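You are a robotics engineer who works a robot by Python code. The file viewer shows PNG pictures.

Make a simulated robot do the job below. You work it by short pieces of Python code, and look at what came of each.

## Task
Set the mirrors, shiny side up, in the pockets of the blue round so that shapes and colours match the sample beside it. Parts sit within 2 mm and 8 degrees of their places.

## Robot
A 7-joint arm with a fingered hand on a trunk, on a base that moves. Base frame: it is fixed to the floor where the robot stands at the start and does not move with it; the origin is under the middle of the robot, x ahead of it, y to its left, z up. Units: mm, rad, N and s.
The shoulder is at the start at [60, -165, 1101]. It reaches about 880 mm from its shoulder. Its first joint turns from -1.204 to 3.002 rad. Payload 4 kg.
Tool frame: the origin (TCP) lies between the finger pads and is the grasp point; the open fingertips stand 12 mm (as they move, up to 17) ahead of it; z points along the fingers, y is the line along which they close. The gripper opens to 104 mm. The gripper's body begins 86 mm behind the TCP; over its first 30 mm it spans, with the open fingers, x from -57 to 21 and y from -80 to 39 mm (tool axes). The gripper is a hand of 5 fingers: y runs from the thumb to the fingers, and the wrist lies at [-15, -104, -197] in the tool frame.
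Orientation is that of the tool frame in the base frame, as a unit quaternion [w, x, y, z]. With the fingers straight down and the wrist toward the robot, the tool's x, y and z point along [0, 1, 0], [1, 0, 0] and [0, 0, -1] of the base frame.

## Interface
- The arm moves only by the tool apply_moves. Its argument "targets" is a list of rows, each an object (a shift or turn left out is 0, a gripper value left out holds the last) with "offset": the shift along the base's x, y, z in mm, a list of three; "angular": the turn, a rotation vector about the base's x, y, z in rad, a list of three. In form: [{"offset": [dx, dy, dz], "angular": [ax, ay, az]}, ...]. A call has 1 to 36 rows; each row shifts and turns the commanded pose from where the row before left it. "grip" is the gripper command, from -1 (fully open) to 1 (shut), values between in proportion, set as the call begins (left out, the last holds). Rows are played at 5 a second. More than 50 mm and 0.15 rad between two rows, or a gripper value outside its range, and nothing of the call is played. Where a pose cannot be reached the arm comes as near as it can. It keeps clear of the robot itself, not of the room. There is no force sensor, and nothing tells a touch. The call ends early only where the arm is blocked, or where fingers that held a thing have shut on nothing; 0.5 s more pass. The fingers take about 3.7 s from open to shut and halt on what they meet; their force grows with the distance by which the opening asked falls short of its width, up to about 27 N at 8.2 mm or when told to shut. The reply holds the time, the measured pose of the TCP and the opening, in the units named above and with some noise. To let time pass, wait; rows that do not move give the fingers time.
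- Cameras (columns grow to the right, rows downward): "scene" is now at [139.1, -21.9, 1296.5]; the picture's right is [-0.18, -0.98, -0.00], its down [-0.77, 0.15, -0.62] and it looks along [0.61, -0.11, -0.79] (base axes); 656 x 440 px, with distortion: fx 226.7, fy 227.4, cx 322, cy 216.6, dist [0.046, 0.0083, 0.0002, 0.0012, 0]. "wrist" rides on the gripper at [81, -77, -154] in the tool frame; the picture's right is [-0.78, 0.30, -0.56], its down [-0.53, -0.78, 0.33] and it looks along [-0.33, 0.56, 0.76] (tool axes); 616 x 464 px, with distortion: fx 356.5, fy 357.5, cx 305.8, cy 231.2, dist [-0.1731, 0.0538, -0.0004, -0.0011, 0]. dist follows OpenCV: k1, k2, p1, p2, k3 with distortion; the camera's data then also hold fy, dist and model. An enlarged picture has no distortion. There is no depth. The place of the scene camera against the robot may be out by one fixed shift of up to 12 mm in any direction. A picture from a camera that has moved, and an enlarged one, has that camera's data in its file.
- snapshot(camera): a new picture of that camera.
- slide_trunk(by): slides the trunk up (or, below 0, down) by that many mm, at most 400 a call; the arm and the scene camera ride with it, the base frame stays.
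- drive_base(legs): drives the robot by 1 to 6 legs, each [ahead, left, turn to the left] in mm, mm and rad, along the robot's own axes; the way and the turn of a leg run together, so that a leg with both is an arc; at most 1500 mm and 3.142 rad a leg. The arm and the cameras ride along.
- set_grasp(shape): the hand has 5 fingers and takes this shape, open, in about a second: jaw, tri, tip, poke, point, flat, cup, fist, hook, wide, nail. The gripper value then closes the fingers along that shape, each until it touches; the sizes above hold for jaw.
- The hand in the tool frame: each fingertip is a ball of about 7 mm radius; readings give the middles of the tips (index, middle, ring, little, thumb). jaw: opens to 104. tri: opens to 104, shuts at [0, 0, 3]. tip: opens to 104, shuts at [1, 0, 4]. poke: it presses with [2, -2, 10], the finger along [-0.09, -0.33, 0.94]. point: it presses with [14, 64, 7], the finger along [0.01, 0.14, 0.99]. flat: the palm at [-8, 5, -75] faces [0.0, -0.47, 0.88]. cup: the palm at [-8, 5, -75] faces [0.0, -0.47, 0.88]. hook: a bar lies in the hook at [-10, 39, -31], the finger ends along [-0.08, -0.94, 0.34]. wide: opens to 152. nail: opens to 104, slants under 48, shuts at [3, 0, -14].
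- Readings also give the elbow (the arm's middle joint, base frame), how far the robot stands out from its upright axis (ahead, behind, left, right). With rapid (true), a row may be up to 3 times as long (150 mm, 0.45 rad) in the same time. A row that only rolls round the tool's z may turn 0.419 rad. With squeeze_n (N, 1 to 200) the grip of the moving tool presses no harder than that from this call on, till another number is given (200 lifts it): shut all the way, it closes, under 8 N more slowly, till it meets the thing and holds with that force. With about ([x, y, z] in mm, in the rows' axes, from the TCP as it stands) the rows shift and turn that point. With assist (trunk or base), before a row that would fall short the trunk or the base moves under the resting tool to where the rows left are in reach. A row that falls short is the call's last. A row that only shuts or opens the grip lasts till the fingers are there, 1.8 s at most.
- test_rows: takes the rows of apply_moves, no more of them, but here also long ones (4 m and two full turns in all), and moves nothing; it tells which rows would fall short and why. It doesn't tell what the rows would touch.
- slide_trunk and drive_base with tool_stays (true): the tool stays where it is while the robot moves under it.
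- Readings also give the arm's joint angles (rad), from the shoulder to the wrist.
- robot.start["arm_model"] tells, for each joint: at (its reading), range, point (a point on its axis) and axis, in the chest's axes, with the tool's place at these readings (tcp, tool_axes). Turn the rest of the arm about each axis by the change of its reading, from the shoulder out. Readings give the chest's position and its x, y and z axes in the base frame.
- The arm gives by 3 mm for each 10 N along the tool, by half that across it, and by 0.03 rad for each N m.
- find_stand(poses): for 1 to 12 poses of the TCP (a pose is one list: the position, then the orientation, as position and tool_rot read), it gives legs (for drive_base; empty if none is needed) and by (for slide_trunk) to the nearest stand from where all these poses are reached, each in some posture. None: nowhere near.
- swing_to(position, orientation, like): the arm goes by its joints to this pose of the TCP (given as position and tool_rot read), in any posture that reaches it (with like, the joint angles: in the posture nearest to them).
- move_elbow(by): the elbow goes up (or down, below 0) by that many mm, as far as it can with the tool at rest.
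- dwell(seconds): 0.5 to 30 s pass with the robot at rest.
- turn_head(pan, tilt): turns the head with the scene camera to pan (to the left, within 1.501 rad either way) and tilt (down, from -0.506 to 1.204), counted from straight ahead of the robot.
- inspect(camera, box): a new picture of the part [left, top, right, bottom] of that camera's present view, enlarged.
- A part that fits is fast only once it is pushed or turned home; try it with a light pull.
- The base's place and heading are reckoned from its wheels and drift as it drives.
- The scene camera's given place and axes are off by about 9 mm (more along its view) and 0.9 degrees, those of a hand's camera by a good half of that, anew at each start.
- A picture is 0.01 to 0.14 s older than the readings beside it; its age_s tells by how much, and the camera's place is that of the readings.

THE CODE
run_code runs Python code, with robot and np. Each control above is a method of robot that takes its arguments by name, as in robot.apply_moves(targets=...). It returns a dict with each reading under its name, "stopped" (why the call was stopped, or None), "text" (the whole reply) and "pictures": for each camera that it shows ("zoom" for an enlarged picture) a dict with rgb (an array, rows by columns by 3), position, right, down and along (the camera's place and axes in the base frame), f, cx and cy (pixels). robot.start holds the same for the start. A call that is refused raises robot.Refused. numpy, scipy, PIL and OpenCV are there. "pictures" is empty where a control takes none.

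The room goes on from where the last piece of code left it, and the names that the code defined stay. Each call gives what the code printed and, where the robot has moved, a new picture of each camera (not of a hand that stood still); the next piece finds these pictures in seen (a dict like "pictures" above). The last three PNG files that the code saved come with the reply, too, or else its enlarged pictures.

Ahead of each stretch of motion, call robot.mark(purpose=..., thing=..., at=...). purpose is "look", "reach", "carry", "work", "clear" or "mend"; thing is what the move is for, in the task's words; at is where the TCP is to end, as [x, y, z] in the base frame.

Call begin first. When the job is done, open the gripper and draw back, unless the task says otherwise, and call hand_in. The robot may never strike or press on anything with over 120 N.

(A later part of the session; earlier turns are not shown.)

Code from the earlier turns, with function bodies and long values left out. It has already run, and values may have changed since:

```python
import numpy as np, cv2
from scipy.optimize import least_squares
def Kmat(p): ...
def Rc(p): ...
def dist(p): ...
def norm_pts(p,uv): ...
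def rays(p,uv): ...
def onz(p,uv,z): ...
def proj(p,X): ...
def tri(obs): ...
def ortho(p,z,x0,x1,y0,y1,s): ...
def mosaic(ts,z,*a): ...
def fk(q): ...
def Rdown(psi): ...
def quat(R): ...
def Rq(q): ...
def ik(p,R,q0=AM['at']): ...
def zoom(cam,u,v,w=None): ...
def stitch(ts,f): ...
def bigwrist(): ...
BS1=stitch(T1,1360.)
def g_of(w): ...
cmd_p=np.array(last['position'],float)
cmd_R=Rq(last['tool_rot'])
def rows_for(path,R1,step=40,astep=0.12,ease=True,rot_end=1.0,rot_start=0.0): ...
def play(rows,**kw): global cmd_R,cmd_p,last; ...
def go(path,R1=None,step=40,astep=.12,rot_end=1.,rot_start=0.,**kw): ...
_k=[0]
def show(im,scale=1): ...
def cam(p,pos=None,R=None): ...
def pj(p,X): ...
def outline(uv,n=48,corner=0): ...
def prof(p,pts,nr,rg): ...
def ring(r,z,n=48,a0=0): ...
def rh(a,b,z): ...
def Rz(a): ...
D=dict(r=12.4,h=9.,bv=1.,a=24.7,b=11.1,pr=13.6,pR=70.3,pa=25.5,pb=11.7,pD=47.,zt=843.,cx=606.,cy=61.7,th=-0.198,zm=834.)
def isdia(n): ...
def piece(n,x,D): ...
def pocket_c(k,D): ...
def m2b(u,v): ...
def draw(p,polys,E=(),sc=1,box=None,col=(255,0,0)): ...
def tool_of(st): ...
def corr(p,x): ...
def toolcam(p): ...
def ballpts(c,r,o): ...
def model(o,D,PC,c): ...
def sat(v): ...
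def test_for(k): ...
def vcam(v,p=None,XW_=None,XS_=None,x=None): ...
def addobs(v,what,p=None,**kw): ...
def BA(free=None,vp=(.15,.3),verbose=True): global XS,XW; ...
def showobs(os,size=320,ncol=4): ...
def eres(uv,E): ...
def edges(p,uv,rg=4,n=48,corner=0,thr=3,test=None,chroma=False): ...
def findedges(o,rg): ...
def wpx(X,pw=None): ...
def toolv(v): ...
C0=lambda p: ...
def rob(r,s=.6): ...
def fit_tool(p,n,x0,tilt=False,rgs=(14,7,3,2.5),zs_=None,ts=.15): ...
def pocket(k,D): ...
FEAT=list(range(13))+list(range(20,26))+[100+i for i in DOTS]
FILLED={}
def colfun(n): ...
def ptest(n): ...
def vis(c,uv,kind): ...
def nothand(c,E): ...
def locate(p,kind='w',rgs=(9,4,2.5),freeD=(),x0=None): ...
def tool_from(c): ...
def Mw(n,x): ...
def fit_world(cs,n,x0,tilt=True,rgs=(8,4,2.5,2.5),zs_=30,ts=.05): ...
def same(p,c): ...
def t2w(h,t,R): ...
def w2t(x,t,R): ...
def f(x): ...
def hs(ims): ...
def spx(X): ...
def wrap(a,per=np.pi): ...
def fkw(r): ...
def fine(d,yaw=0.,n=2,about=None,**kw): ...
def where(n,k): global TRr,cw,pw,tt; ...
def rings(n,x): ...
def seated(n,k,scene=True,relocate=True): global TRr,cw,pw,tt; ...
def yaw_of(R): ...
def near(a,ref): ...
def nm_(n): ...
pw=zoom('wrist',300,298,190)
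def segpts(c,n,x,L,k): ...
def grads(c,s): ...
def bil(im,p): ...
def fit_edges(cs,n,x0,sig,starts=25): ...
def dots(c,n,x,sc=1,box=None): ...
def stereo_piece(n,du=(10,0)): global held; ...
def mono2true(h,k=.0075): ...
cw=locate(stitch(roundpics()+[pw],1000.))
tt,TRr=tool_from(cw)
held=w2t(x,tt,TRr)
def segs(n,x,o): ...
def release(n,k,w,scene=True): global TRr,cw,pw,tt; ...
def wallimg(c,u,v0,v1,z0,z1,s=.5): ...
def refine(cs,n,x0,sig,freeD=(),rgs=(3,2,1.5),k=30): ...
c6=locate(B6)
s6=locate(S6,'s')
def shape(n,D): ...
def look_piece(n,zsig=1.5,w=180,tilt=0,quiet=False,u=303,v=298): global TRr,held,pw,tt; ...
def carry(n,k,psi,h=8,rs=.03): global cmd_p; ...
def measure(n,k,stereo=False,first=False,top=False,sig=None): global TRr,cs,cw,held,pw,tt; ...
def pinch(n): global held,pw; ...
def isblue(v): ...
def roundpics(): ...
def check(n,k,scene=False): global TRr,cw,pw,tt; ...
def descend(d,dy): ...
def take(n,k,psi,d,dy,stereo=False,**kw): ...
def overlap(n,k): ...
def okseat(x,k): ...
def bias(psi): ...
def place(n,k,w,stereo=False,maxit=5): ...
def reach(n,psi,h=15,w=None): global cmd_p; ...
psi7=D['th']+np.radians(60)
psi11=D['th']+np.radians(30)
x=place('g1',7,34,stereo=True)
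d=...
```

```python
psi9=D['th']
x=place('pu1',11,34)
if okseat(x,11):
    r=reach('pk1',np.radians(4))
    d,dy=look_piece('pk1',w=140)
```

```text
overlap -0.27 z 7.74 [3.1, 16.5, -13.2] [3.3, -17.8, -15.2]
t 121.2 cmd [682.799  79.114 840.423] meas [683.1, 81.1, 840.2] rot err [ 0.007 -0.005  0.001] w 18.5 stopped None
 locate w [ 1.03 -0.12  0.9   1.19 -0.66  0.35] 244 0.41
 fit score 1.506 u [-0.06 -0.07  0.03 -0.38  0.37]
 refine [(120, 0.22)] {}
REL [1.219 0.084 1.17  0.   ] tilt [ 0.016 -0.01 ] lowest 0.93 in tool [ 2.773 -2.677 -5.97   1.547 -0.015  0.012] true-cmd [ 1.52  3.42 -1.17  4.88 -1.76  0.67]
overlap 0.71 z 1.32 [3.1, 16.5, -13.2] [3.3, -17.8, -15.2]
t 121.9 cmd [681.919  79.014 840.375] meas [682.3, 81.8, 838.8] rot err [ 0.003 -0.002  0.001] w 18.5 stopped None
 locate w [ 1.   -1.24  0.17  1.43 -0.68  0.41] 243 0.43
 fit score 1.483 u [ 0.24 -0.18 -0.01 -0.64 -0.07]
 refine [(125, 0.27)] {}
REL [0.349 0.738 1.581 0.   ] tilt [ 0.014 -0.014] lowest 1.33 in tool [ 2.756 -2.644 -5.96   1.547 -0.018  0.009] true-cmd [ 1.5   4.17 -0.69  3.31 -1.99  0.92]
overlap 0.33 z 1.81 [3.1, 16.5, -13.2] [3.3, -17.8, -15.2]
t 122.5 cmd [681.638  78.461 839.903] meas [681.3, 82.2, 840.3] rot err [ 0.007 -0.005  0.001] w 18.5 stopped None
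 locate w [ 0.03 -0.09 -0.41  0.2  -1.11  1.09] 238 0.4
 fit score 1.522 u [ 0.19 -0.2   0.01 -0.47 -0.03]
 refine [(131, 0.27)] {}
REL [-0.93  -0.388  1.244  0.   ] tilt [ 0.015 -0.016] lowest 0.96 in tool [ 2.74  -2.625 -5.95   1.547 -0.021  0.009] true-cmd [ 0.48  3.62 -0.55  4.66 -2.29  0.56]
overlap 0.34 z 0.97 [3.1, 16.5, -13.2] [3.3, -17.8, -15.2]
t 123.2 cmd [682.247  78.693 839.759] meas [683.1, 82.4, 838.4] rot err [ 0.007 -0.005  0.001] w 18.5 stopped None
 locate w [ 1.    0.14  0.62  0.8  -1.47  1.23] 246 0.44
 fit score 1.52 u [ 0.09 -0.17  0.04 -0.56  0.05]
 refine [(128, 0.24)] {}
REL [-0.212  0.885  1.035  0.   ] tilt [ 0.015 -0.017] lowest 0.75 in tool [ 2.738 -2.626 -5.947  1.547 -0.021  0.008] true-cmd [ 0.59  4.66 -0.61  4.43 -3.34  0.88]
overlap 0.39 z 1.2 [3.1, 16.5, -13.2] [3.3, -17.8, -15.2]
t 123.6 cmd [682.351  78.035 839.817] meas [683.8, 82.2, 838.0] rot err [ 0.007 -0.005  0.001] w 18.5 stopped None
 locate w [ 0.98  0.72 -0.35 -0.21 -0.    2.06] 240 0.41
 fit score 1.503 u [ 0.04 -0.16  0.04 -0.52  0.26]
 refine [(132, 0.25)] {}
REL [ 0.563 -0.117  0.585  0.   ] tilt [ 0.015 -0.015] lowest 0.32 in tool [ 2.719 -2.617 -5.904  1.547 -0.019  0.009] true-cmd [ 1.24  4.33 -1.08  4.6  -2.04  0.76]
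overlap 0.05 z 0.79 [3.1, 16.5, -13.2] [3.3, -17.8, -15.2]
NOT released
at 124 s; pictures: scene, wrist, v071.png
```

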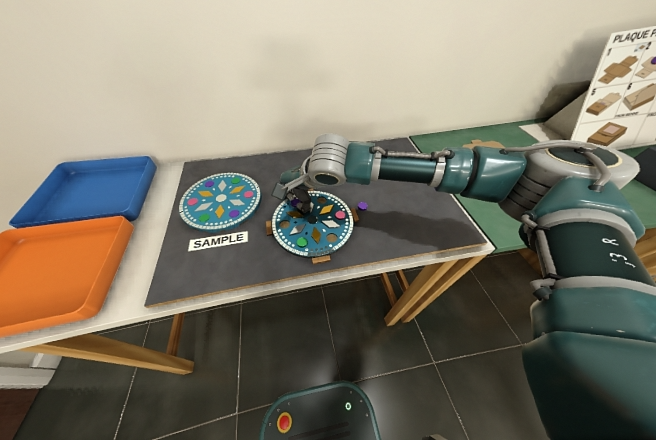

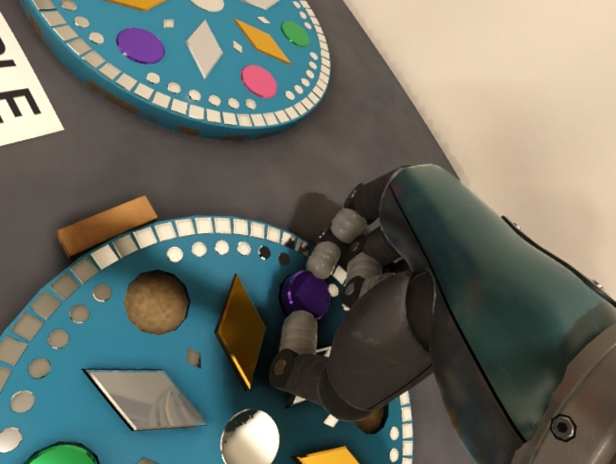

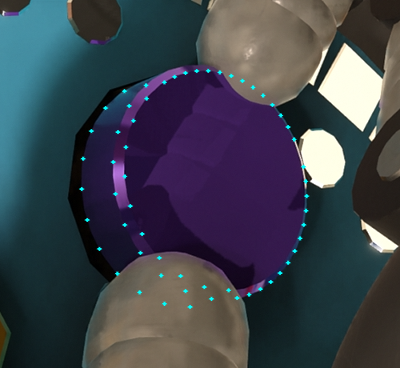

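```python
fine([-.25,0,-.4],0,n=1)
rel=measure('pu1',11,top=True)
x=None
if overlap('pu1',11)<.05:
    _k[0]-=1;x=release('pu1',11,34,False)
if okseat(x,11):
    r=reach('pk1',np.radians(4))
    d,dy=look_piece('pk1',w=140)
```

```text
t 124.2 cmd [682.101  78.035 839.417] meas [683.3, 82.6, 837.9] rot err [ 0.007 -0.005  0.001] w 18.5 stopped None
 locate w [ 1.32 -0.81 -0.62  1.17 -1.37  0.22] 241 0.42
 fit score 1.529 u [ 0.16 -0.18  0.05 -0.51 -0.12]
 refine [(131, 0.27)] {}
REL [0.005 0.276 0.59  0.   ] tilt [ 0.016 -0.019] lowest 0.28 in tool [ 2.735 -2.629 -5.96   1.547 -0.023  0.009] true-cmd [ 0.96  4.71 -0.73  5.   -3.65  0.21]
overlap -0.23 z 0.87 [3.1, 16.5, -13.2] [3.3, -17.8, -15.2]
t 125.8 cmd [682.101  78.035 839.417] meas [682.8, 81.6, 838.0] rot err [ 0.006 -0.002  0.001] w 35.2 stopped None
 locate w [ 1.28 -0.83 -0.59  0.98 -1.44  0.08] 244 0.39
 fit score 1.866 u [-0.47  0.1   0.36 -0.05 -0.18]
 refine [(174, 0.19)] {}
SEAT [-0.352  0.058 -3.236] yaw 0.0 tilt [-0.002 -0.006] true-cmd [ 0.801  4.914 -1.361]
yaw 4.0
t 128.4 cmd [838.271 -57.662 844.37 ] meas [839.4, -53.8, 842.8] rot err [ 0.    -0.006  0.001] w 33.0 stopped None
 fit score 1.802 u [-0.41  0.42 -0.09]
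 refine [(208, 0.2)] {}
piece [835.437 -51.953 834.334   0.147] vs map [-0.541  0.543] in tool [ 1.494 -3.372  7.875  1.493 -0.    -0.   ] move [ -0.671  -0.939 -14.178] dyaw 0.0 true-cmd [ 0.614  4.444 -2.155]
at 128 s; pictures: scene, wrist, v072.png, v073.png
```

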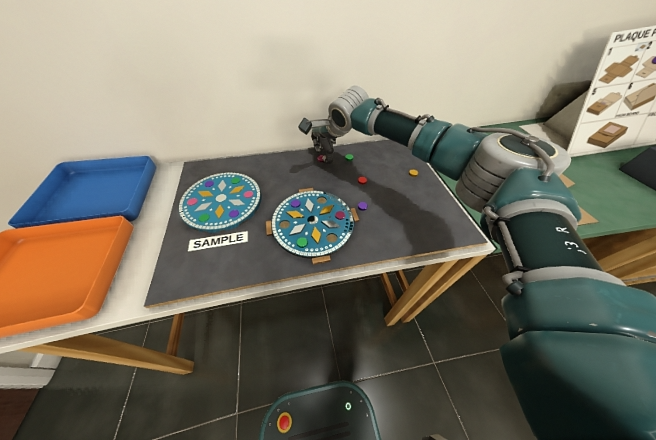

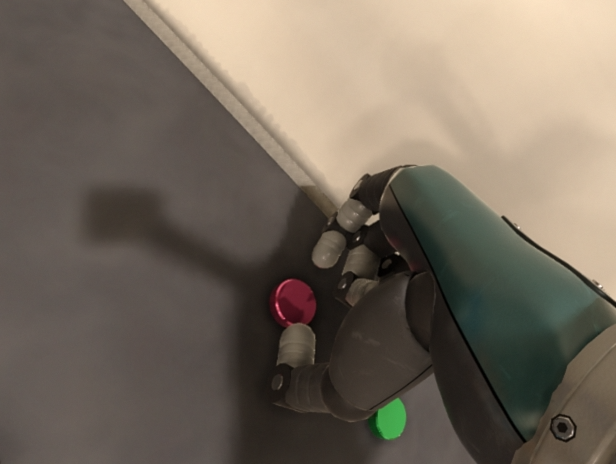

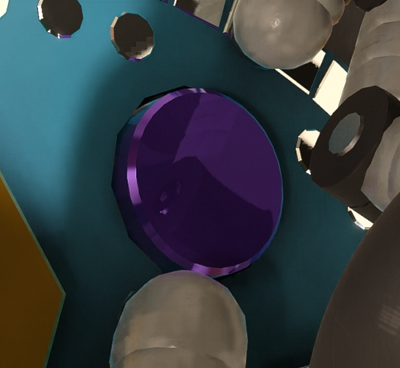

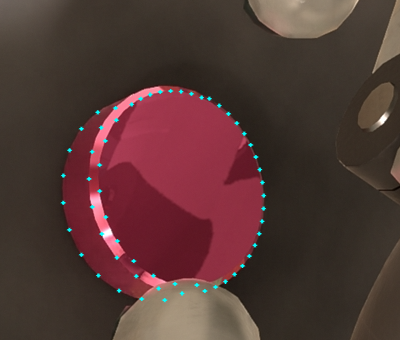

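```python
def place(n,k,w,stereo=False,maxit=4):
    pc,pa=pocket_c(k,D);k0=_k[0];eprev=None
    for it in range(maxit+1):
        x=t2w(held,tt,TRr);B=rings(n,x)[0];e=B.mean(0)-pc;low=B[:,2].min()-pc[2]
        ov=overlap(n,k);gap=tt[2]+5.3-pc[2]      # nails over the round's top
        if (ov<-.02 and e[2]<.8) or (ov<-.15 and e[2]<1.3):
            _k[0]=k0;return release(n,k,w,stereo)
        if it==maxit: break
        if low>3:
            b=np.clip(.35*(bias(yaw_of(cmd_R))-(tt-cmd_p)),-1,1);fine([-.85*e[0]-b[0],-.85*e[1]-b[1],min(0,.5-min(low,gap))],0,n=3)
        elif low>-.6 and gap>-.8:
            g=.9 if eprev is not None and np.linalg.norm(e[:2]-eprev)<.3 else .5
            L=np.linalg.norm(e[:2]);g=max(g,1-.55/L);eprev=e[:2].copy()
            fine([-e[0]*g,-e[1]*g,min(.5,.3-min(low,gap))],0,n=1)
        else: break
        _k[0]=k0;measure(n,k,stereo=stereo,top=True)
    print('NOT released')
BIAS=bias(psi9)
rel=take('pk1',9,psi9,d*[.8,.8,1]+[0,0,-.3],0,rs=.15)
```

```text
t 129.4 cmd [837.734 -58.414 829.693] meas [839.5, -53.1, 828.8] rot err [ 0.    -0.006  0.001] w 33.0 stopped None
 fit score 2.018 u [-1.    0.39 -0.27]
 refine [(214, 0.17)] {}
piece [834.463 -51.911 834.266   0.147] vs map [-1.515  0.585] in tool [ 1.653 -3.395 -6.606  1.491 -0.    -0.   ] move [-0.744 -0.8    0.302] dyaw 0.0 true-cmd [ 0.255  5.091 -2.02 ]
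t 130.8 cmd [837.734 -58.414 829.693] meas [838.7, -53.7, 828.9] rot err [ 0.    -0.006  0.001] w 18.5 stopped None
[3.5, 16.2, -13.9] [2.9, -18.3, -16.1]
 fit score 1.675 u [ 0.62  0.58 -1.2  -0.24 -0.05]
 refine [(161, 0.23)] {}
held [ 2.075 -2.623 -5.77   1.491 -0.004 -0.002]
yaw -10.658751199699664
t 134.0 cmd [628.153 124.662 847.288] meas [629.5, 129.9, 846.9] rot err [ 0.003 -0.     0.003] w 17.9 stopped None
[3.5, 16.2, -13.9] [3.6, -18.2, -15.5]
 locate w [ 1.56  0.2   0.42  0.53 -0.48 -0.93] 99 0.47
 fit score 1.655 u [ 0.05 -0.07 -0.21 -0.11  0.13]
 refine [(165, 0.24)] {}
REL [1.028 1.521 7.377 0.   ] tilt [-0.004  0.001] lowest 7.33 in tool [ 1.956 -2.484 -5.378  1.491  0.    -0.004] true-cmd [ 1.49  4.26 -1.24  3.36  1.9   2.07]
at 134 s; pictures: scene, wrist, v074.png
```

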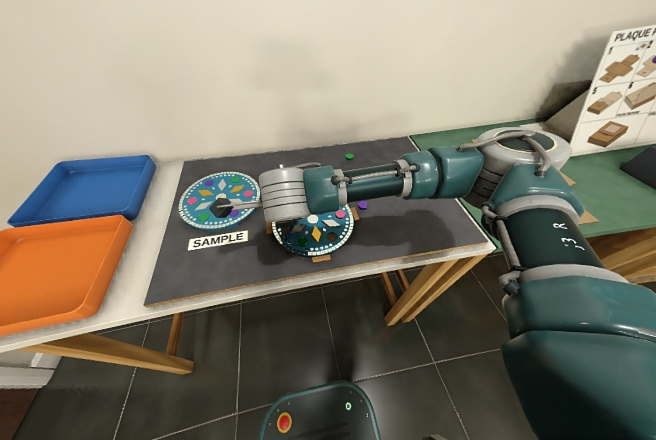

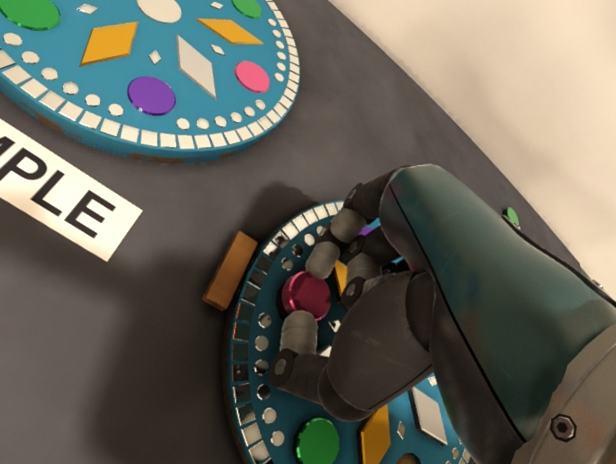

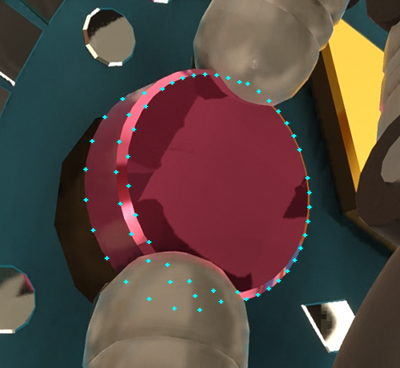

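```python
F_=FILLED.copy();FILLED.clear();c1=locate(BS1,'s',rgs=(4,2));FILLED.update(F_)
_pocket2=pocket;DO={}
for k in FEAT[12:]:
    P=_pocket2(k,D);m=P.mean(0);L=[]
    for c in(c1,c6,s6):
        uv=pj(c,P)
        if not vis(c,uv,'s'):continue
        E=edges(c,uv,2.5,24,.1 if 20<=k<30 else 0,test=lambda a,b:isblue(b)&~isblue(a))
        if len(E[0])>15:L.append((c,E))
    s=least_squares(lambda x:np.r_[rob(np.concatenate([eres(pj(c,m+(P-m)*[1+x[2],1+x[2],1]+[x[0],x[1],0]),E) for c,E in L])),x*[1,1,5]],np.zeros(3));DO[k]=s.x
A=np.array(list(DO.values()));print(A.mean(0),A.std(0),abs(A).max(0))
c=stitch(roundpics()+[pw],1000.);c=same(c,cw);u=pj(c,pocket_c(9,D)[0])[0]
show(draw(c,[pj(c,pocket(k,D)) for k in FEAT if k not in FILLED],sc=1.5,box=(u[0]-170,u[1]-250,u[0]+170,u[1]+330)))
```

```text
locate s [ 0.02 -0.12 -0.1  -0.21  0.03 -0.16] 969 0.14
[ 0.109 -0.018 -0.023] [0.084 0.043 0.02 ] [0.302 0.116 0.065]
at 134 s; pictures: v075.png
```

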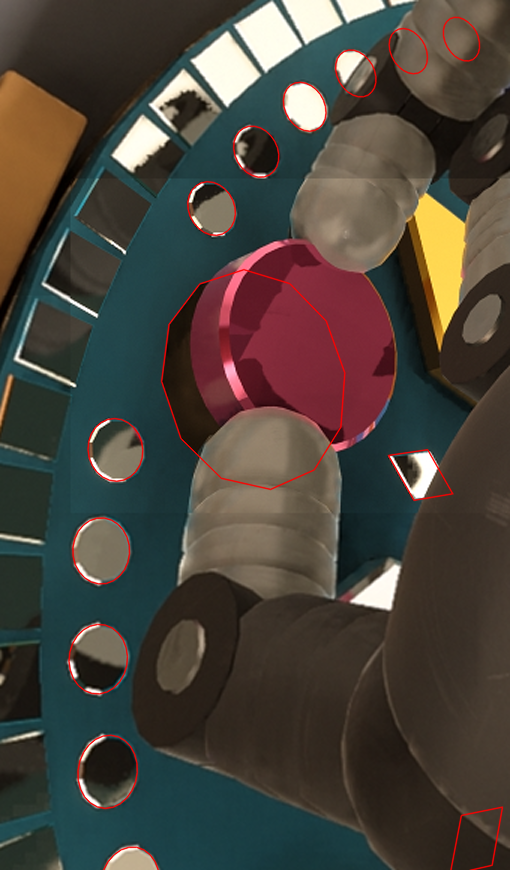

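```python
D['dh']=.68;D['dr']*=.985
psi1=D['th']+np.radians(60)
x=place('pk1',9,34)
if okseat(x,9):
    r=reach('g2',np.radians(22))
    d,dy=look_piece('g2',w=140)
```

```text
overlap 1.23 z 7.33 [3.5, 16.2, -13.9] [3.6, -18.2, -15.5]
t 134.9 cmd [627.6   123.971 840.5  ] meas [628.5, 127.4, 840.3] rot err [ 0.003 -0.     0.003] w 17.9 stopped None
 locate w [ 0.63 -0.07  0.12  0.03 -0.11 -0.73] 79 0.39
 fit score 1.744 u [-0.05 -0.01 -0.08  0.05  0.19]
 refine [(138, 0.26)] {}
REL [ 0.169 -0.269  0.902  0.   ] tilt [-0.001  0.001] lowest 0.89 in tool [ 1.985 -2.518 -5.427  1.491  0.001 -0.001] true-cmd [ 1.22  3.14 -0.98  4.9   1.73  2.98]
overlap -0.25 z 0.9 [3.5, 16.2, -13.9] [3.6, -18.2, -15.5]
t 136.5 cmd [627.6   123.971 840.5  ] meas [628.7, 127.6, 840.1] rot err [ 0.003 -0.     0.003] w 33.5 stopped None
 locate w [ 0.64 -0.08  0.12 -0.07 -0.1  -1.09] 78 0.39
 fit score 2.309 u [ 0.37 -0.19  0.24 -0.11 -0.13]
 refine [(180, 0.21)] {}
SEAT [ 0.284 -0.163 -3.308] yaw -0.0 tilt [-0.004 -0.004] true-cmd [ 1.505  3.448 -1.161]
yaw 22.0
t 140.3 cmd [ 811.705 -141.387  844.37 ] meas [810.5, -137.4, 844.4] rot err [ 0.004 -0.005  0.005] w 33.5 stopped None
 fit score 1.591 u [ 0.03 -0.08 -0.22]
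 refine [(208, 0.22)] {}
piece [ 808.793 -136.847  834.28    -0.307] vs map [ 0.073 -0.133] in tool [ 1.024 -3.243  8.847  2.268 -0.    -0.   ] move [ -0.06   -1.434 -15.155] dyaw 0.0 true-cmd [ 0.469  4.775 -1.239]
at 140 s; pictures: scene, wrist, v076.png, v077.png
```

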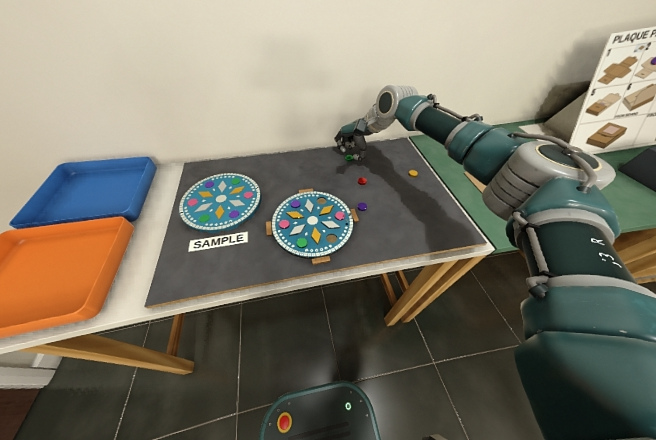

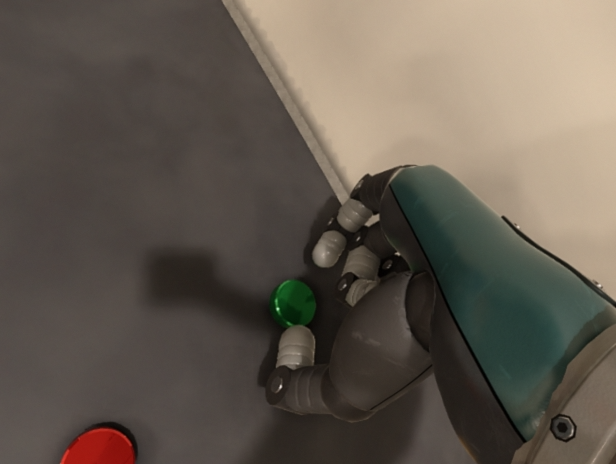

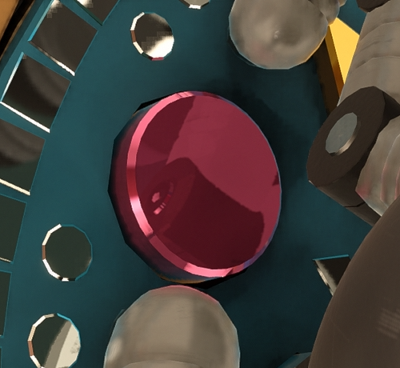

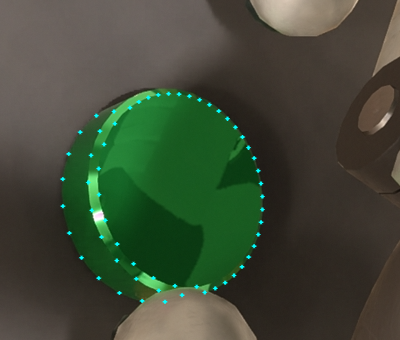

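```python
BIAS=bias(psi1)
rel=take('g2',1,psi1,d*[.9,.9,1]+[0,0,-.2],0,stereo=True)
```

```text
t 141.7 cmd [ 811.651 -142.677  828.815] meas [813.2, -139.9, 828.7] rot err [ 0.004 -0.005  0.005] w 34.9 stopped None
 fit score 1.747 u [-0.17 -0.32 -0.02]
 refine [(206, 0.18)] {}
piece [ 808.555 -137.239  834.489   -0.307] vs map [-0.164 -0.526] in tool [ 2.929 -2.599 -7.021  2.267 -0.    -0.   ] move [-0.199  0.486  0.723] dyaw 0.0 true-cmd [ 0.417  3.744 -1.356]
t 143.2 cmd [ 811.651 -142.677  828.815] meas [813.2, -140.1, 829.0] rot err [ 0.006 -0.002  0.003] w 18.7 stopped None
[2.9, 16.0, -13.8] [3.6, -19.0, -14.3]
 fit score 1.511 u [-0.32  0.11 -0.62 -0.47  0.24]
 refine [(158, 0.3)] {}
held [ 3.094 -2.788 -6.589  2.267 -0.002 -0.001]
yaw 49.34124880030033
t 146.1 cmd [670.758  11.325 846.47 ] meas [669.3, 15.5, 846.3] rot err [-0.     0.004 -0.003] w 18.3 stopped None
[3.2, 16.3, -12.7] [2.8, -18.6, -15.2]
 locate w [ 0.85 -0.6   0.11 -1.67 -1.16 -0.58] 398 0.53
 locate s [-0.14 -0.18  0.22 -0.37  0.06 -0.61] 438 0.28
 fit score 3.056 u [ 0.65  0.12 -1.06 -0.54  0.45]
 refine [(158, 0.39), (174, 0.29)] {}
REL [-0.75   1.848  7.84   0.   ] tilt [-0.012  0.007] lowest 7.67 in tool [ 2.699 -2.18  -5.659  2.267  0.013 -0.002] true-cmd [-1.37  5.76 -0.25 -1.46  5.9  -1.53]
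at 146 s; pictures: scene, wrist, v078.png
```

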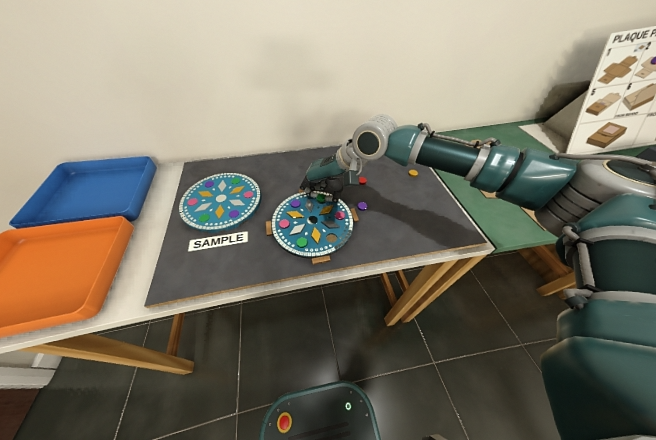

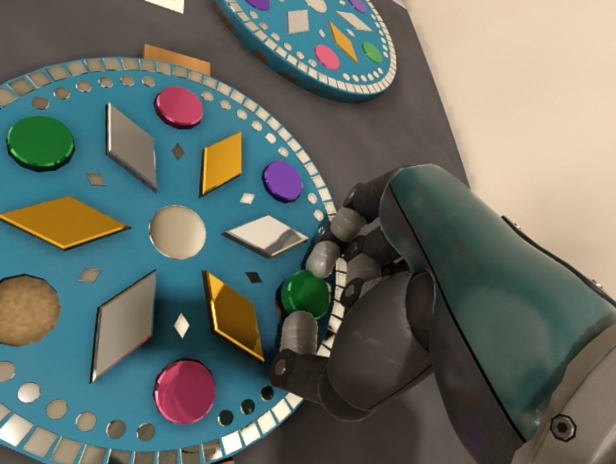

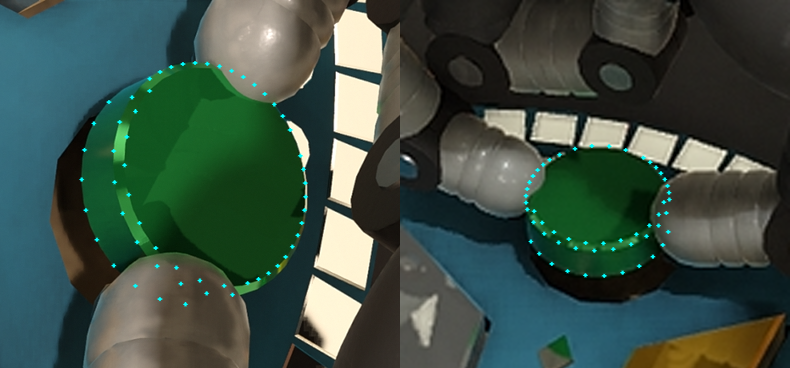

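```python
D['dh']=.6
_=locate(cam(cw,pw['position'],Rc(pw)),freeD=('dR','dr','cr','sR','sa','sb'),rgs=(5,3,2));print({k:round(float(D[k]),2) for k in('dR','dr','dh','cr','sR','sa','sb')})
rel=measure('g2',1,stereo=True);_k[0]-=1
psi5=D['th']+np.radians(30)
x=place('g2',1,34,stereo=True)
```

```text
locate w [ 0.54 -0.51  0.31 -1.21 -0.03 -0.34] 379 0.34
{'dR': 85.49, 'dr': 3.52, 'dh': 0.6, 'cr': 13.48, 'sR': 42.98, 'sa': 5.47, 'sb': 3.32}
 locate w [ 0.56 -0.51  0.31 -1.24 -0.11 -0.32] 387 0.35
 locate s [-0.03 -0.26  0.57 -0.53 -0.13 -0.48] 436 0.28
 fit score 3.025 u [-0.66 -0.31  0.3  -0.67  0.77]
 refine [(153, 0.3), (171, 0.2)] {}
REL [-0.894  1.882  7.864  0.   ] tilt [-0.012  0.009] lowest 7.68 in tool [ 2.824 -2.328 -5.913  2.267  0.015 -0.001] true-cmd [-1.32  5.83 -0.48 -1.07  4.85 -1.83]
overlap 1.47 z 7.8 [3.2, 16.3, -12.7] [2.8, -18.6, -15.2]
t 147.1 cmd [671.046  10.356 839.736] meas [670.7, 13.5, 839.0] rot err [-0.     0.004 -0.003] w 18.8 stopped None
 locate w [ 0.15 -0.96  0.55  0.76 -0.26 -0.26] 375 0.39
 locate s [-0.11 -0.22  0.57 -0.4   0.01 -0.54] 433 0.3
 fit score 2.848 u [-1.09 -0.47  1.09 -0.5   0.13]
 refine [(129, 0.33), (131, 0.22)] {}
REL [0.412 0.351 0.756 0.   ] tilt [-0.    -0.002] lowest 0.72 in tool [ 2.931 -2.487 -6.229  2.267 -0.001 -0.002] true-cmd [-0.12  5.31 -1.17 -2.02  5.4  -2.04]
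overlap -0.02 z 0.78 [3.4, 16.1, -14.7] [2.8, -18.6, -15.2]
t 149.4 cmd [671.046  10.356 839.736] meas [670.9, 13.8, 839.2] rot err [-0.     0.004 -0.003] w 32.7 stopped None
 locate w [ 0.14 -0.96  0.46  0.76 -0.23 -0.27] 371 0.39
 locate s [-0.1  -0.23  0.51 -0.34  0.01 -0.59] 420 0.32
 fit score 3.286 u [-0.02 -0.23 -0.24 -0.   -0.24]
 refine [(165, 0.26), (154, 0.17)] {}
SEAT [-0.133 -0.179 -3.595] yaw 0.0 tilt [ 0.001 -0.009] true-cmd [ 0.121  5.656 -1.032]
at 149 s; pictures: scene, wrist, v079.png
```

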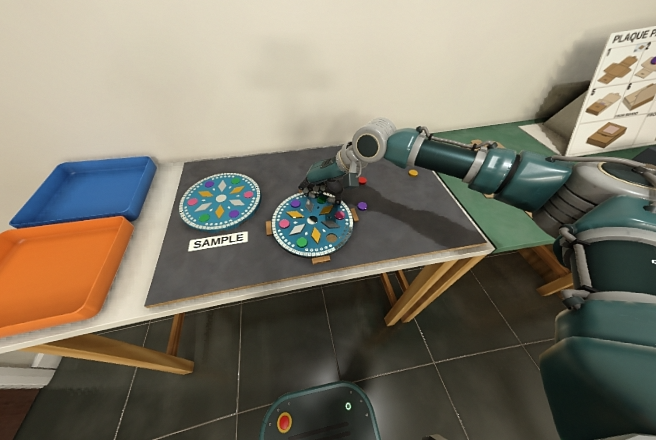

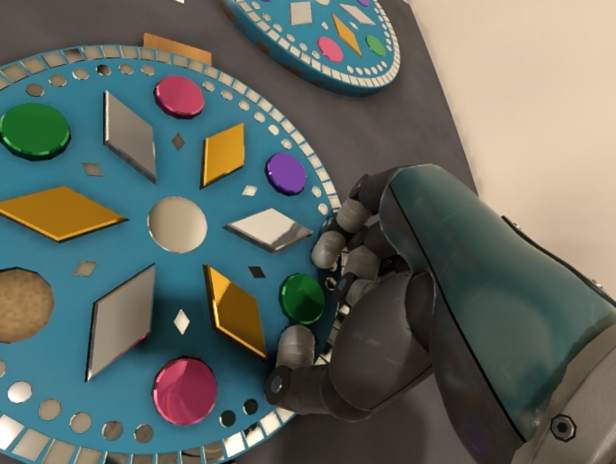

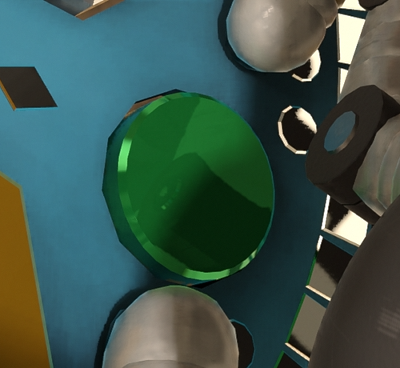

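```python
r=reach('pu2',psi5+.08)
d,dy=look_piece('pu2',w=140)
```

```text
yaw 23.92491116134692
t 151.6 cmd [614.676 -83.499 844.37 ] meas [615.8, -78.6, 843.3] rot err [ 0.002 -0.004  0.003] w 34.1 stopped None
 fit score 1.406 u [-0.21 -0.5   0.23]
 refine [(195, 0.2)] {}
piece [611.457 -79.69  834.782  -0.988] vs map [-0.178 -0.802] in tool [ 0.931 -3.818  8.942  2.979 -0.    -0.   ] move [ -0.494  -1.836 -15.243] dyaw 0.0 true-cmd [ 0.635  4.514 -0.641]
at 152 s; pictures: scene, wrist, v080.png
```

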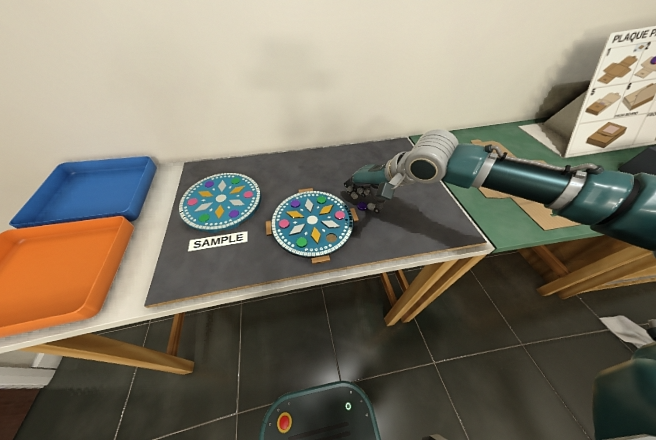

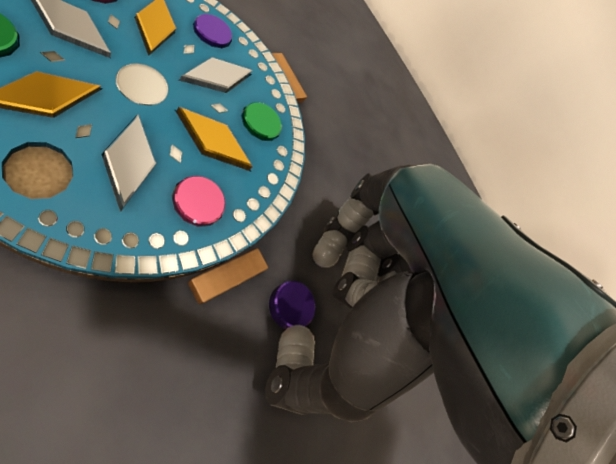

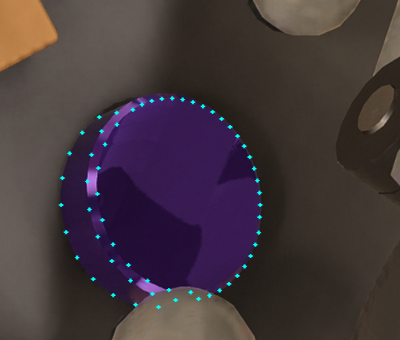

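```python
BIAS=bias(psi5)+[0,.5,0]
rel=take('pu2',5,psi5,d*[.8,.8,1]+[0,0,-.1],0)
```

```text
t 152.8 cmd [614.281 -84.968 828.827] meas [613.7, -80.9, 828.5] rot err [ 0.002 -0.004  0.003] w 34.0 stopped None
 fit score 1.625 u [-0.66 -0.32  0.16]
 refine [(193, 0.18)] {}
piece [610.736 -79.41  834.745  -0.988] vs map [-0.898 -0.522] in tool [ 1.909 -2.254 -6.619  2.978 -0.    -0.   ] move [ 0.515 -0.308  0.321] dyaw 0.0 true-cmd [-0.686  4.734 -0.692]
t 154.1 cmd [614.281 -84.968 828.827] meas [613.5, -81.1, 828.3] rot err [ 0.002 -0.004  0.003] w 20.3 stopped None
[3.2, 17.1, -14.6] [3.2, -18.7, -15.5]
 fit score 1.4 u [-0.32 -0.08  0.31 -0.74 -0.04]
 refine [(151, 0.27)] {}
held [ 1.93  -2.524 -6.689  2.978 -0.003 -0.004]
yaw 19.341248800300335
t 156.4 cmd [550.224  32.946 846.37 ] meas [550.2, 37.9, 845.4] rot err [0.001 0.002 0.003] w 19.4 stopped None
[3.1, 17.5, -12.8] [2.8, -17.9, -15.1]
 locate w [ 0.3   0.21  0.42  0.62  0.23 -1.02] 290 0.55
 fit score 1.523 u [ 0.38 -0.13 -0.58 -0.06  0.73]
 refine [(155, 0.23)] {}
REL [1.02  1.261 7.141 0.   ] tilt [-0.001  0.006] lowest 7.07 in tool [ 1.672 -2.109 -6.242  2.978  0.006  0.002] true-cmd [ 0.88  5.24 -1.42  1.13  2.65  5.21]
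at 156 s; pictures: scene, wrist, v081.png
```

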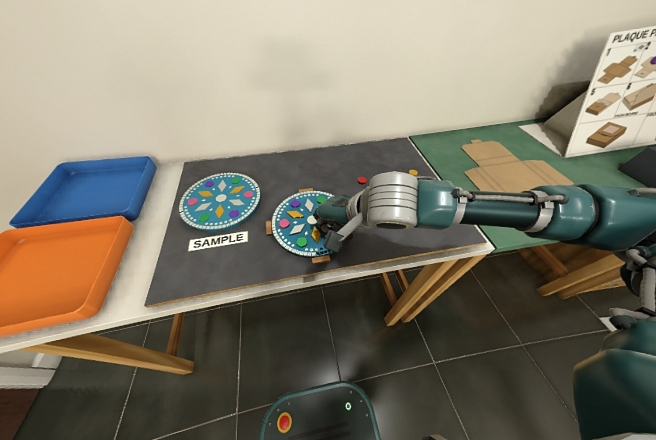

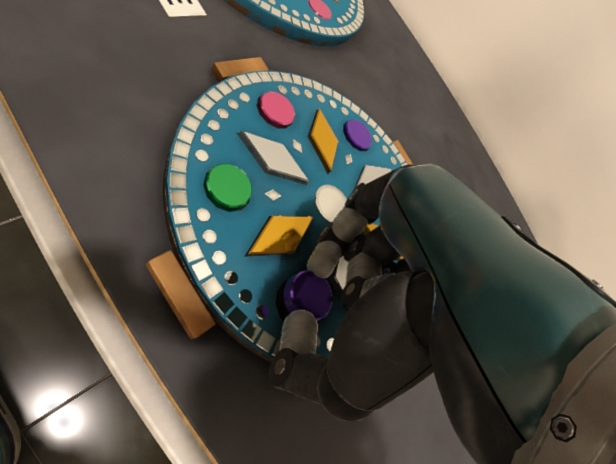

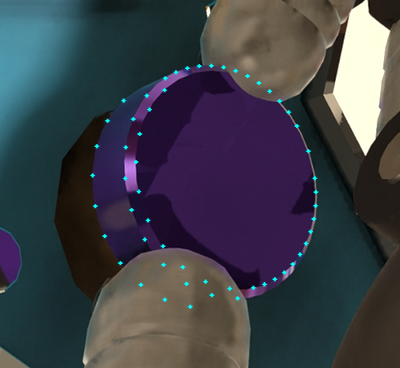

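```python
x=place('pu2',5,34)
```

```text
overlap 1.0 z 7.1 [3.1, 17.5, -12.8] [2.8, -17.9, -15.1]
t 157.3 cmd [549.562  32.536 840.678] meas [549.7, 36.4, 841.0] rot err [0.003 0.    0.003] w 19.4 stopped None
 locate w [ 1.12  0.14  0.66  0.38 -0.44 -1.23] 289 0.52
 fit score 1.493 u [ 0.12 -0.29 -0.07 -0.83  0.37]
 refine [(126, 0.23)] {}
REL [0.516 0.466 1.581 0.   ] tilt [-0.     0.008] lowest 1.48 in tool [ 1.701 -2.149 -6.306  2.978  0.008  0.002] true-cmd [ 1.08  4.85 -1.36  1.77  3.58  6.14]
overlap 0.1 z 1.5 [3.1, 17.5, -12.8] [2.8, -17.9, -15.1]
t 157.7 cmd [549.319  32.304 840.413] meas [549.8, 36.2, 841.0] rot err [0.001 0.002 0.003] w 19.4 stopped None
 locate w [ 1.22  0.12  0.58  0.3  -0.28 -1.29] 286 0.55
 fit score 1.483 u [ 0.1  -0.27 -0.06 -0.81  0.19]
 refine [(129, 0.27)] {}
REL [0.704 0.297 1.593 0.   ] tilt [-0.001  0.007] lowest 1.5 in tool [ 1.68  -2.124 -6.252  2.978  0.007  0.001] true-cmd [ 1.48  4.92 -1.02  1.24  2.42  5.73]
overlap 0.16 z 1.51 [3.1, 17.5, -12.8] [2.8, -17.9, -15.1]
t 158.0 cmd [548.709  32.04  840.08 ] meas [549.8, 36.4, 840.5] rot err [0.001 0.002 0.003] w 19.4 stopped None
 locate w [ 0.83  0.11 -0.26  0.57  0.19 -0.91] 281 0.5
 fit score 1.445 u [ 0.1  -0.29 -0.02 -0.85  0.34]
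 refine [(124, 0.23)] {}
REL [0.73  0.433 0.971 0.   ] tilt [0.    0.008] lowest 0.87 in tool [ 1.691 -2.142 -6.279  2.978  0.007  0.003] true-cmd [ 2.14  5.32 -1.34  2.31  2.57  5.83]
overlap 0.26 z 0.89 [3.1, 17.5, -12.8] [2.8, -17.9, -15.1]
t 158.4 cmd [548.077  31.65  840.397] meas [549.4, 36.8, 840.0] rot err [0.001 0.002 0.003] w 19.4 stopped None
 locate w [ 0.17 -0.32  0.36  0.46  0.35  0.12] 284 0.59
 fit score 1.483 u [-0.29 -0.08 -0.4  -0.29  1.08]
 refine [(124, 0.25)] {}
REL [-0.528  0.12   1.513  0.   ] tilt [-0.001  0.009] lowest 1.4 in tool [ 1.699 -2.151 -6.299  2.978  0.009  0.002] true-cmd [ 1.52  5.39 -1.14  2.09  3.57  6.28]
overlap -0.01 z 1.61 [3.1, 17.5, -12.8] [2.8, -17.9, -15.1]
NOT released
at 158 s; pictures: scene, wrist, v082.png
```

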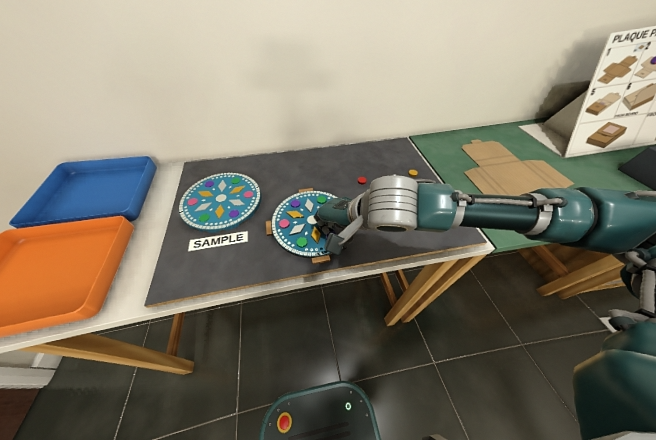

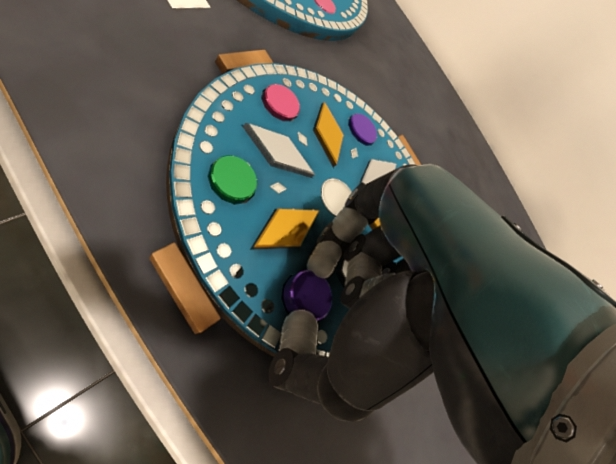

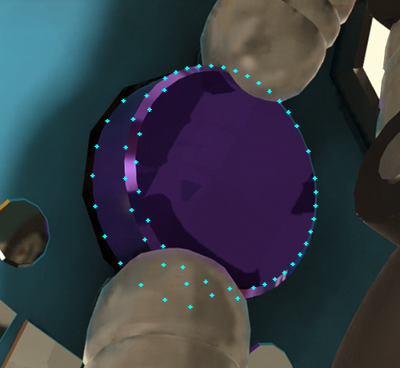

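```python
fine([.3,-.1,-.7],0,n=1)
rel=measure('pu2',5,top=True)
x=None
if overlap('pu2',5)<.02:
    _k[0]-=1;x=release('pu2',5,34,False)
```

```text
t 159.1 cmd [548.377  31.55  839.697] meas [549.8, 35.3, 838.2] rot err [ 0.002 -0.001  0.003] w 19.5 stopped None
 locate w [ 0.7  -0.52  0.54  0.23 -0.05 -0.46] 279 0.52
 fit score 1.453 u [ 0.02 -0.51  0.02 -0.6  -0.05]
 refine [(126, 0.24)] {}
REL [-0.677 -0.8    1.006  0.   ] tilt [0.    0.003] lowest 0.96 in tool [ 1.613 -2.204 -6.292  2.978  0.003  0.001] true-cmd [ 1.1   4.67 -0.93  2.    1.82  6.31]
overlap 0.46 z 1.04 [3.1, 17.5, -12.8] [2.8, -17.9, -15.1]
at 159 s; pictures: scene, wrist, v083.png
```

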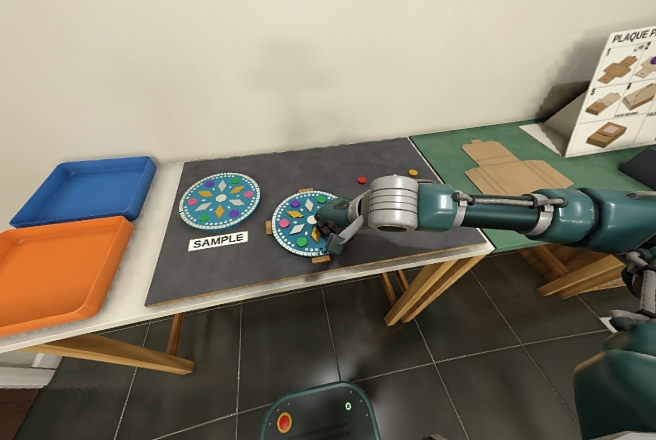

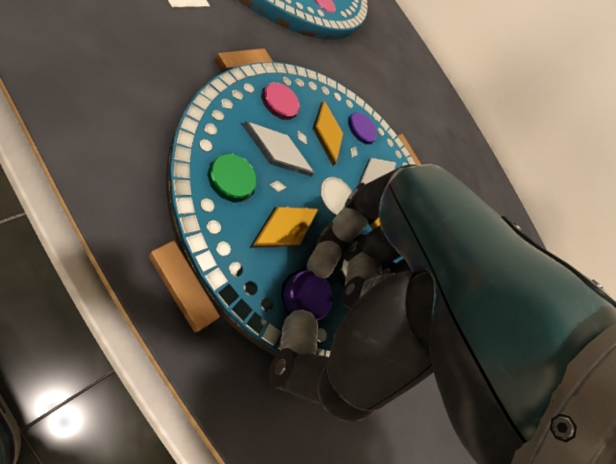

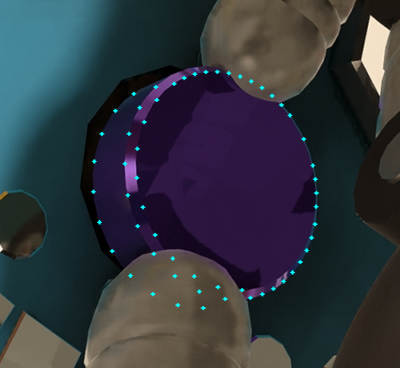

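```python
fine([.65,.65,.1],0,n=2)
rel=measure('pu2',5,top=True)
x=None
if overlap('pu2',5)<.02:
    _k[0]-=1;x=release('pu2',5,34,False)
```

```text
t 159.7 cmd [549.027  32.2   839.797] meas [548.9, 36.7, 840.1] rot err [0.001 0.002 0.003] w 19.9 stopped None
 locate w [-0.21 -0.53  1.22  1.48 -2.   -1.69] 284 0.5
 fit score 1.462 u [-1.29 -2.59  0.    0.01 -0.15]
 refine [(131, 0.25)] {}
REL [-0.685 -0.387  1.718  0.   ] tilt [ 0.001 -0.015] lowest 1.53 in tool [ 0.956 -2.735 -6.343  2.978 -0.015 -0.005] true-cmd [ 0.72  5.22 -0.37  0.61  2.71  5.53]
overlap 0.17 z 1.56 [3.5, 16.2, -14.3] [0.7, -19.3, -15.2]
at 160 s; pictures: scene, wrist, v084.png
```

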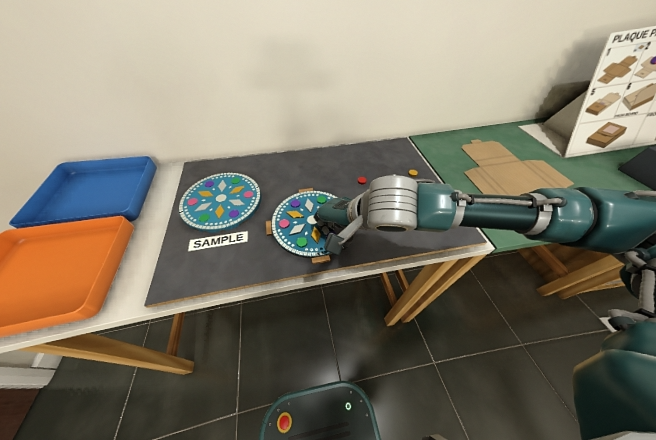

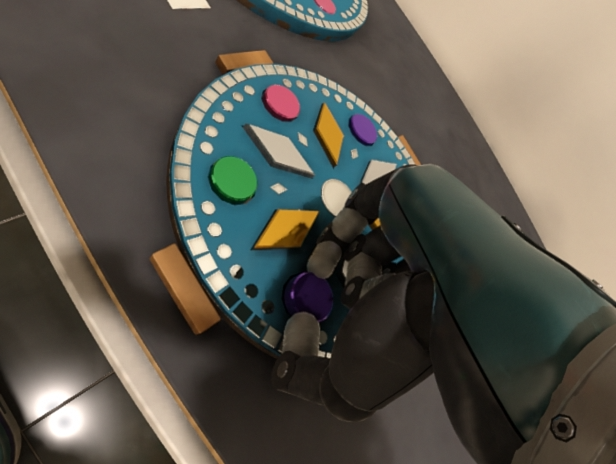

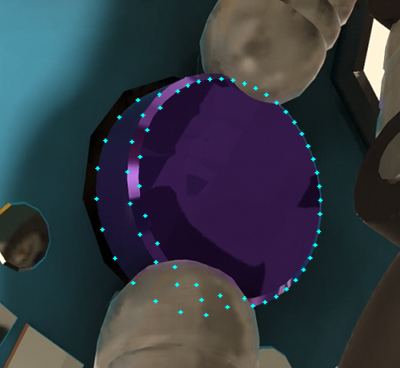

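```python
fine([.55,.35,-.2],0,n=1)
rel=measure('pu2',5,top=True)
x=None
if overlap('pu2',5)<.02:
    _k[0]-=1;x=release('pu2',5,34,False)
```

```text
t 160.1 cmd [549.577  32.55  839.597] meas [551.1, 35.9, 839.1] rot err [ 0.002 -0.001  0.003] w 19.4 stopped None
 locate w [ 0.5  -0.27  0.59  1.3  -1.04 -1.88] 282 0.48
 fit score 1.479 u [-0.35  1.02 -0.89 -0.36  0.04]
 refine [(134, 0.22)] {}
REL [ 0.425 -0.305  1.171  0.   ] tilt [ 0.008 -0.019] lowest 0.92 in tool [ 1.368 -2.756 -6.109  2.978 -0.02   0.001] true-cmd [ 1.44  4.57 -0.49  0.98  2.57  5.72]
overlap 0.0 z 1.35 [3.5, 16.2, -14.3] [2.4, -18.9, -15.1]
t 161.7 cmd [549.577  32.55  839.597] meas [551.0, 36.0, 839.0] rot err [0.001 0.002 0.003] w 34.0 stopped None
 locate w [ 0.38 -0.24  0.63  1.35 -0.95 -1.83] 288 0.52
 fit score 1.812 u [ 0.57 -0.19  0.37 -0.05 -0.15]
 refine [(174, 0.21)] {}
SEAT [ 0.622 -0.232 -3.471] yaw -0.0 tilt [-0.002 -0.006] true-cmd [ 1.359  4.648 -0.609]
at 162 s; pictures: scene, wrist, v085.png
```

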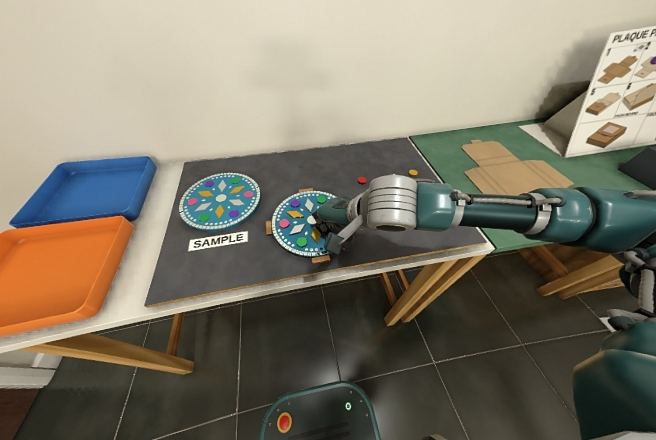

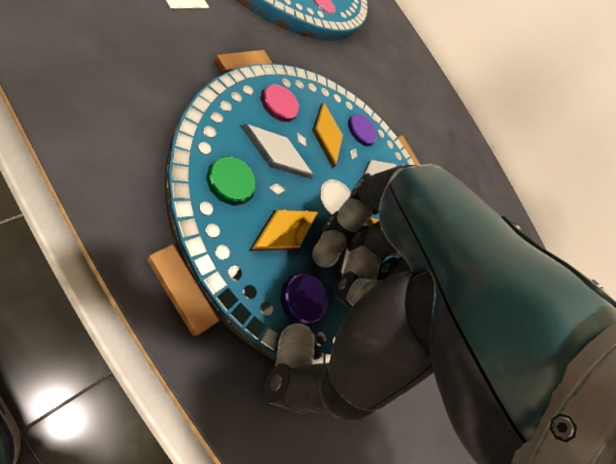

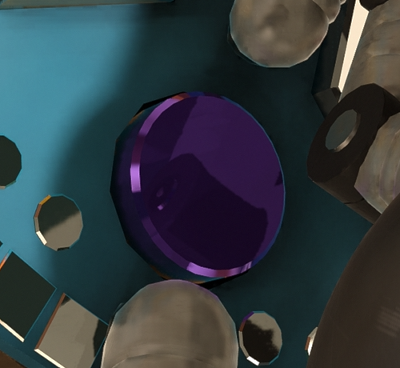

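```python
robot.mark(purpose="clear",thing="the blue round with its mirrors",at=[540,-115,965])
play([dict(offset=[0,0,8]),dict(offset=[0,0,16])])
r=go([cmd_p+[0,-10,50],[540,-119,966]],Rdown(np.radians(45)),grip=-1)
print(r['width'])
```

```text
t 162.6 cmd [549.577  32.55  863.597] meas [550.3, 36.5, 864.5] rot err [ 0.002 -0.001  0.003] w 33.8 stopped None
t 164.5 cmd [ 540. -119.  966.] meas [538.7, -117.4, 965.0] rot err [ 0.006 -0.002  0.006] w 103.9 stopped None
103.9
at 164 s; pictures: scene, wrist
```

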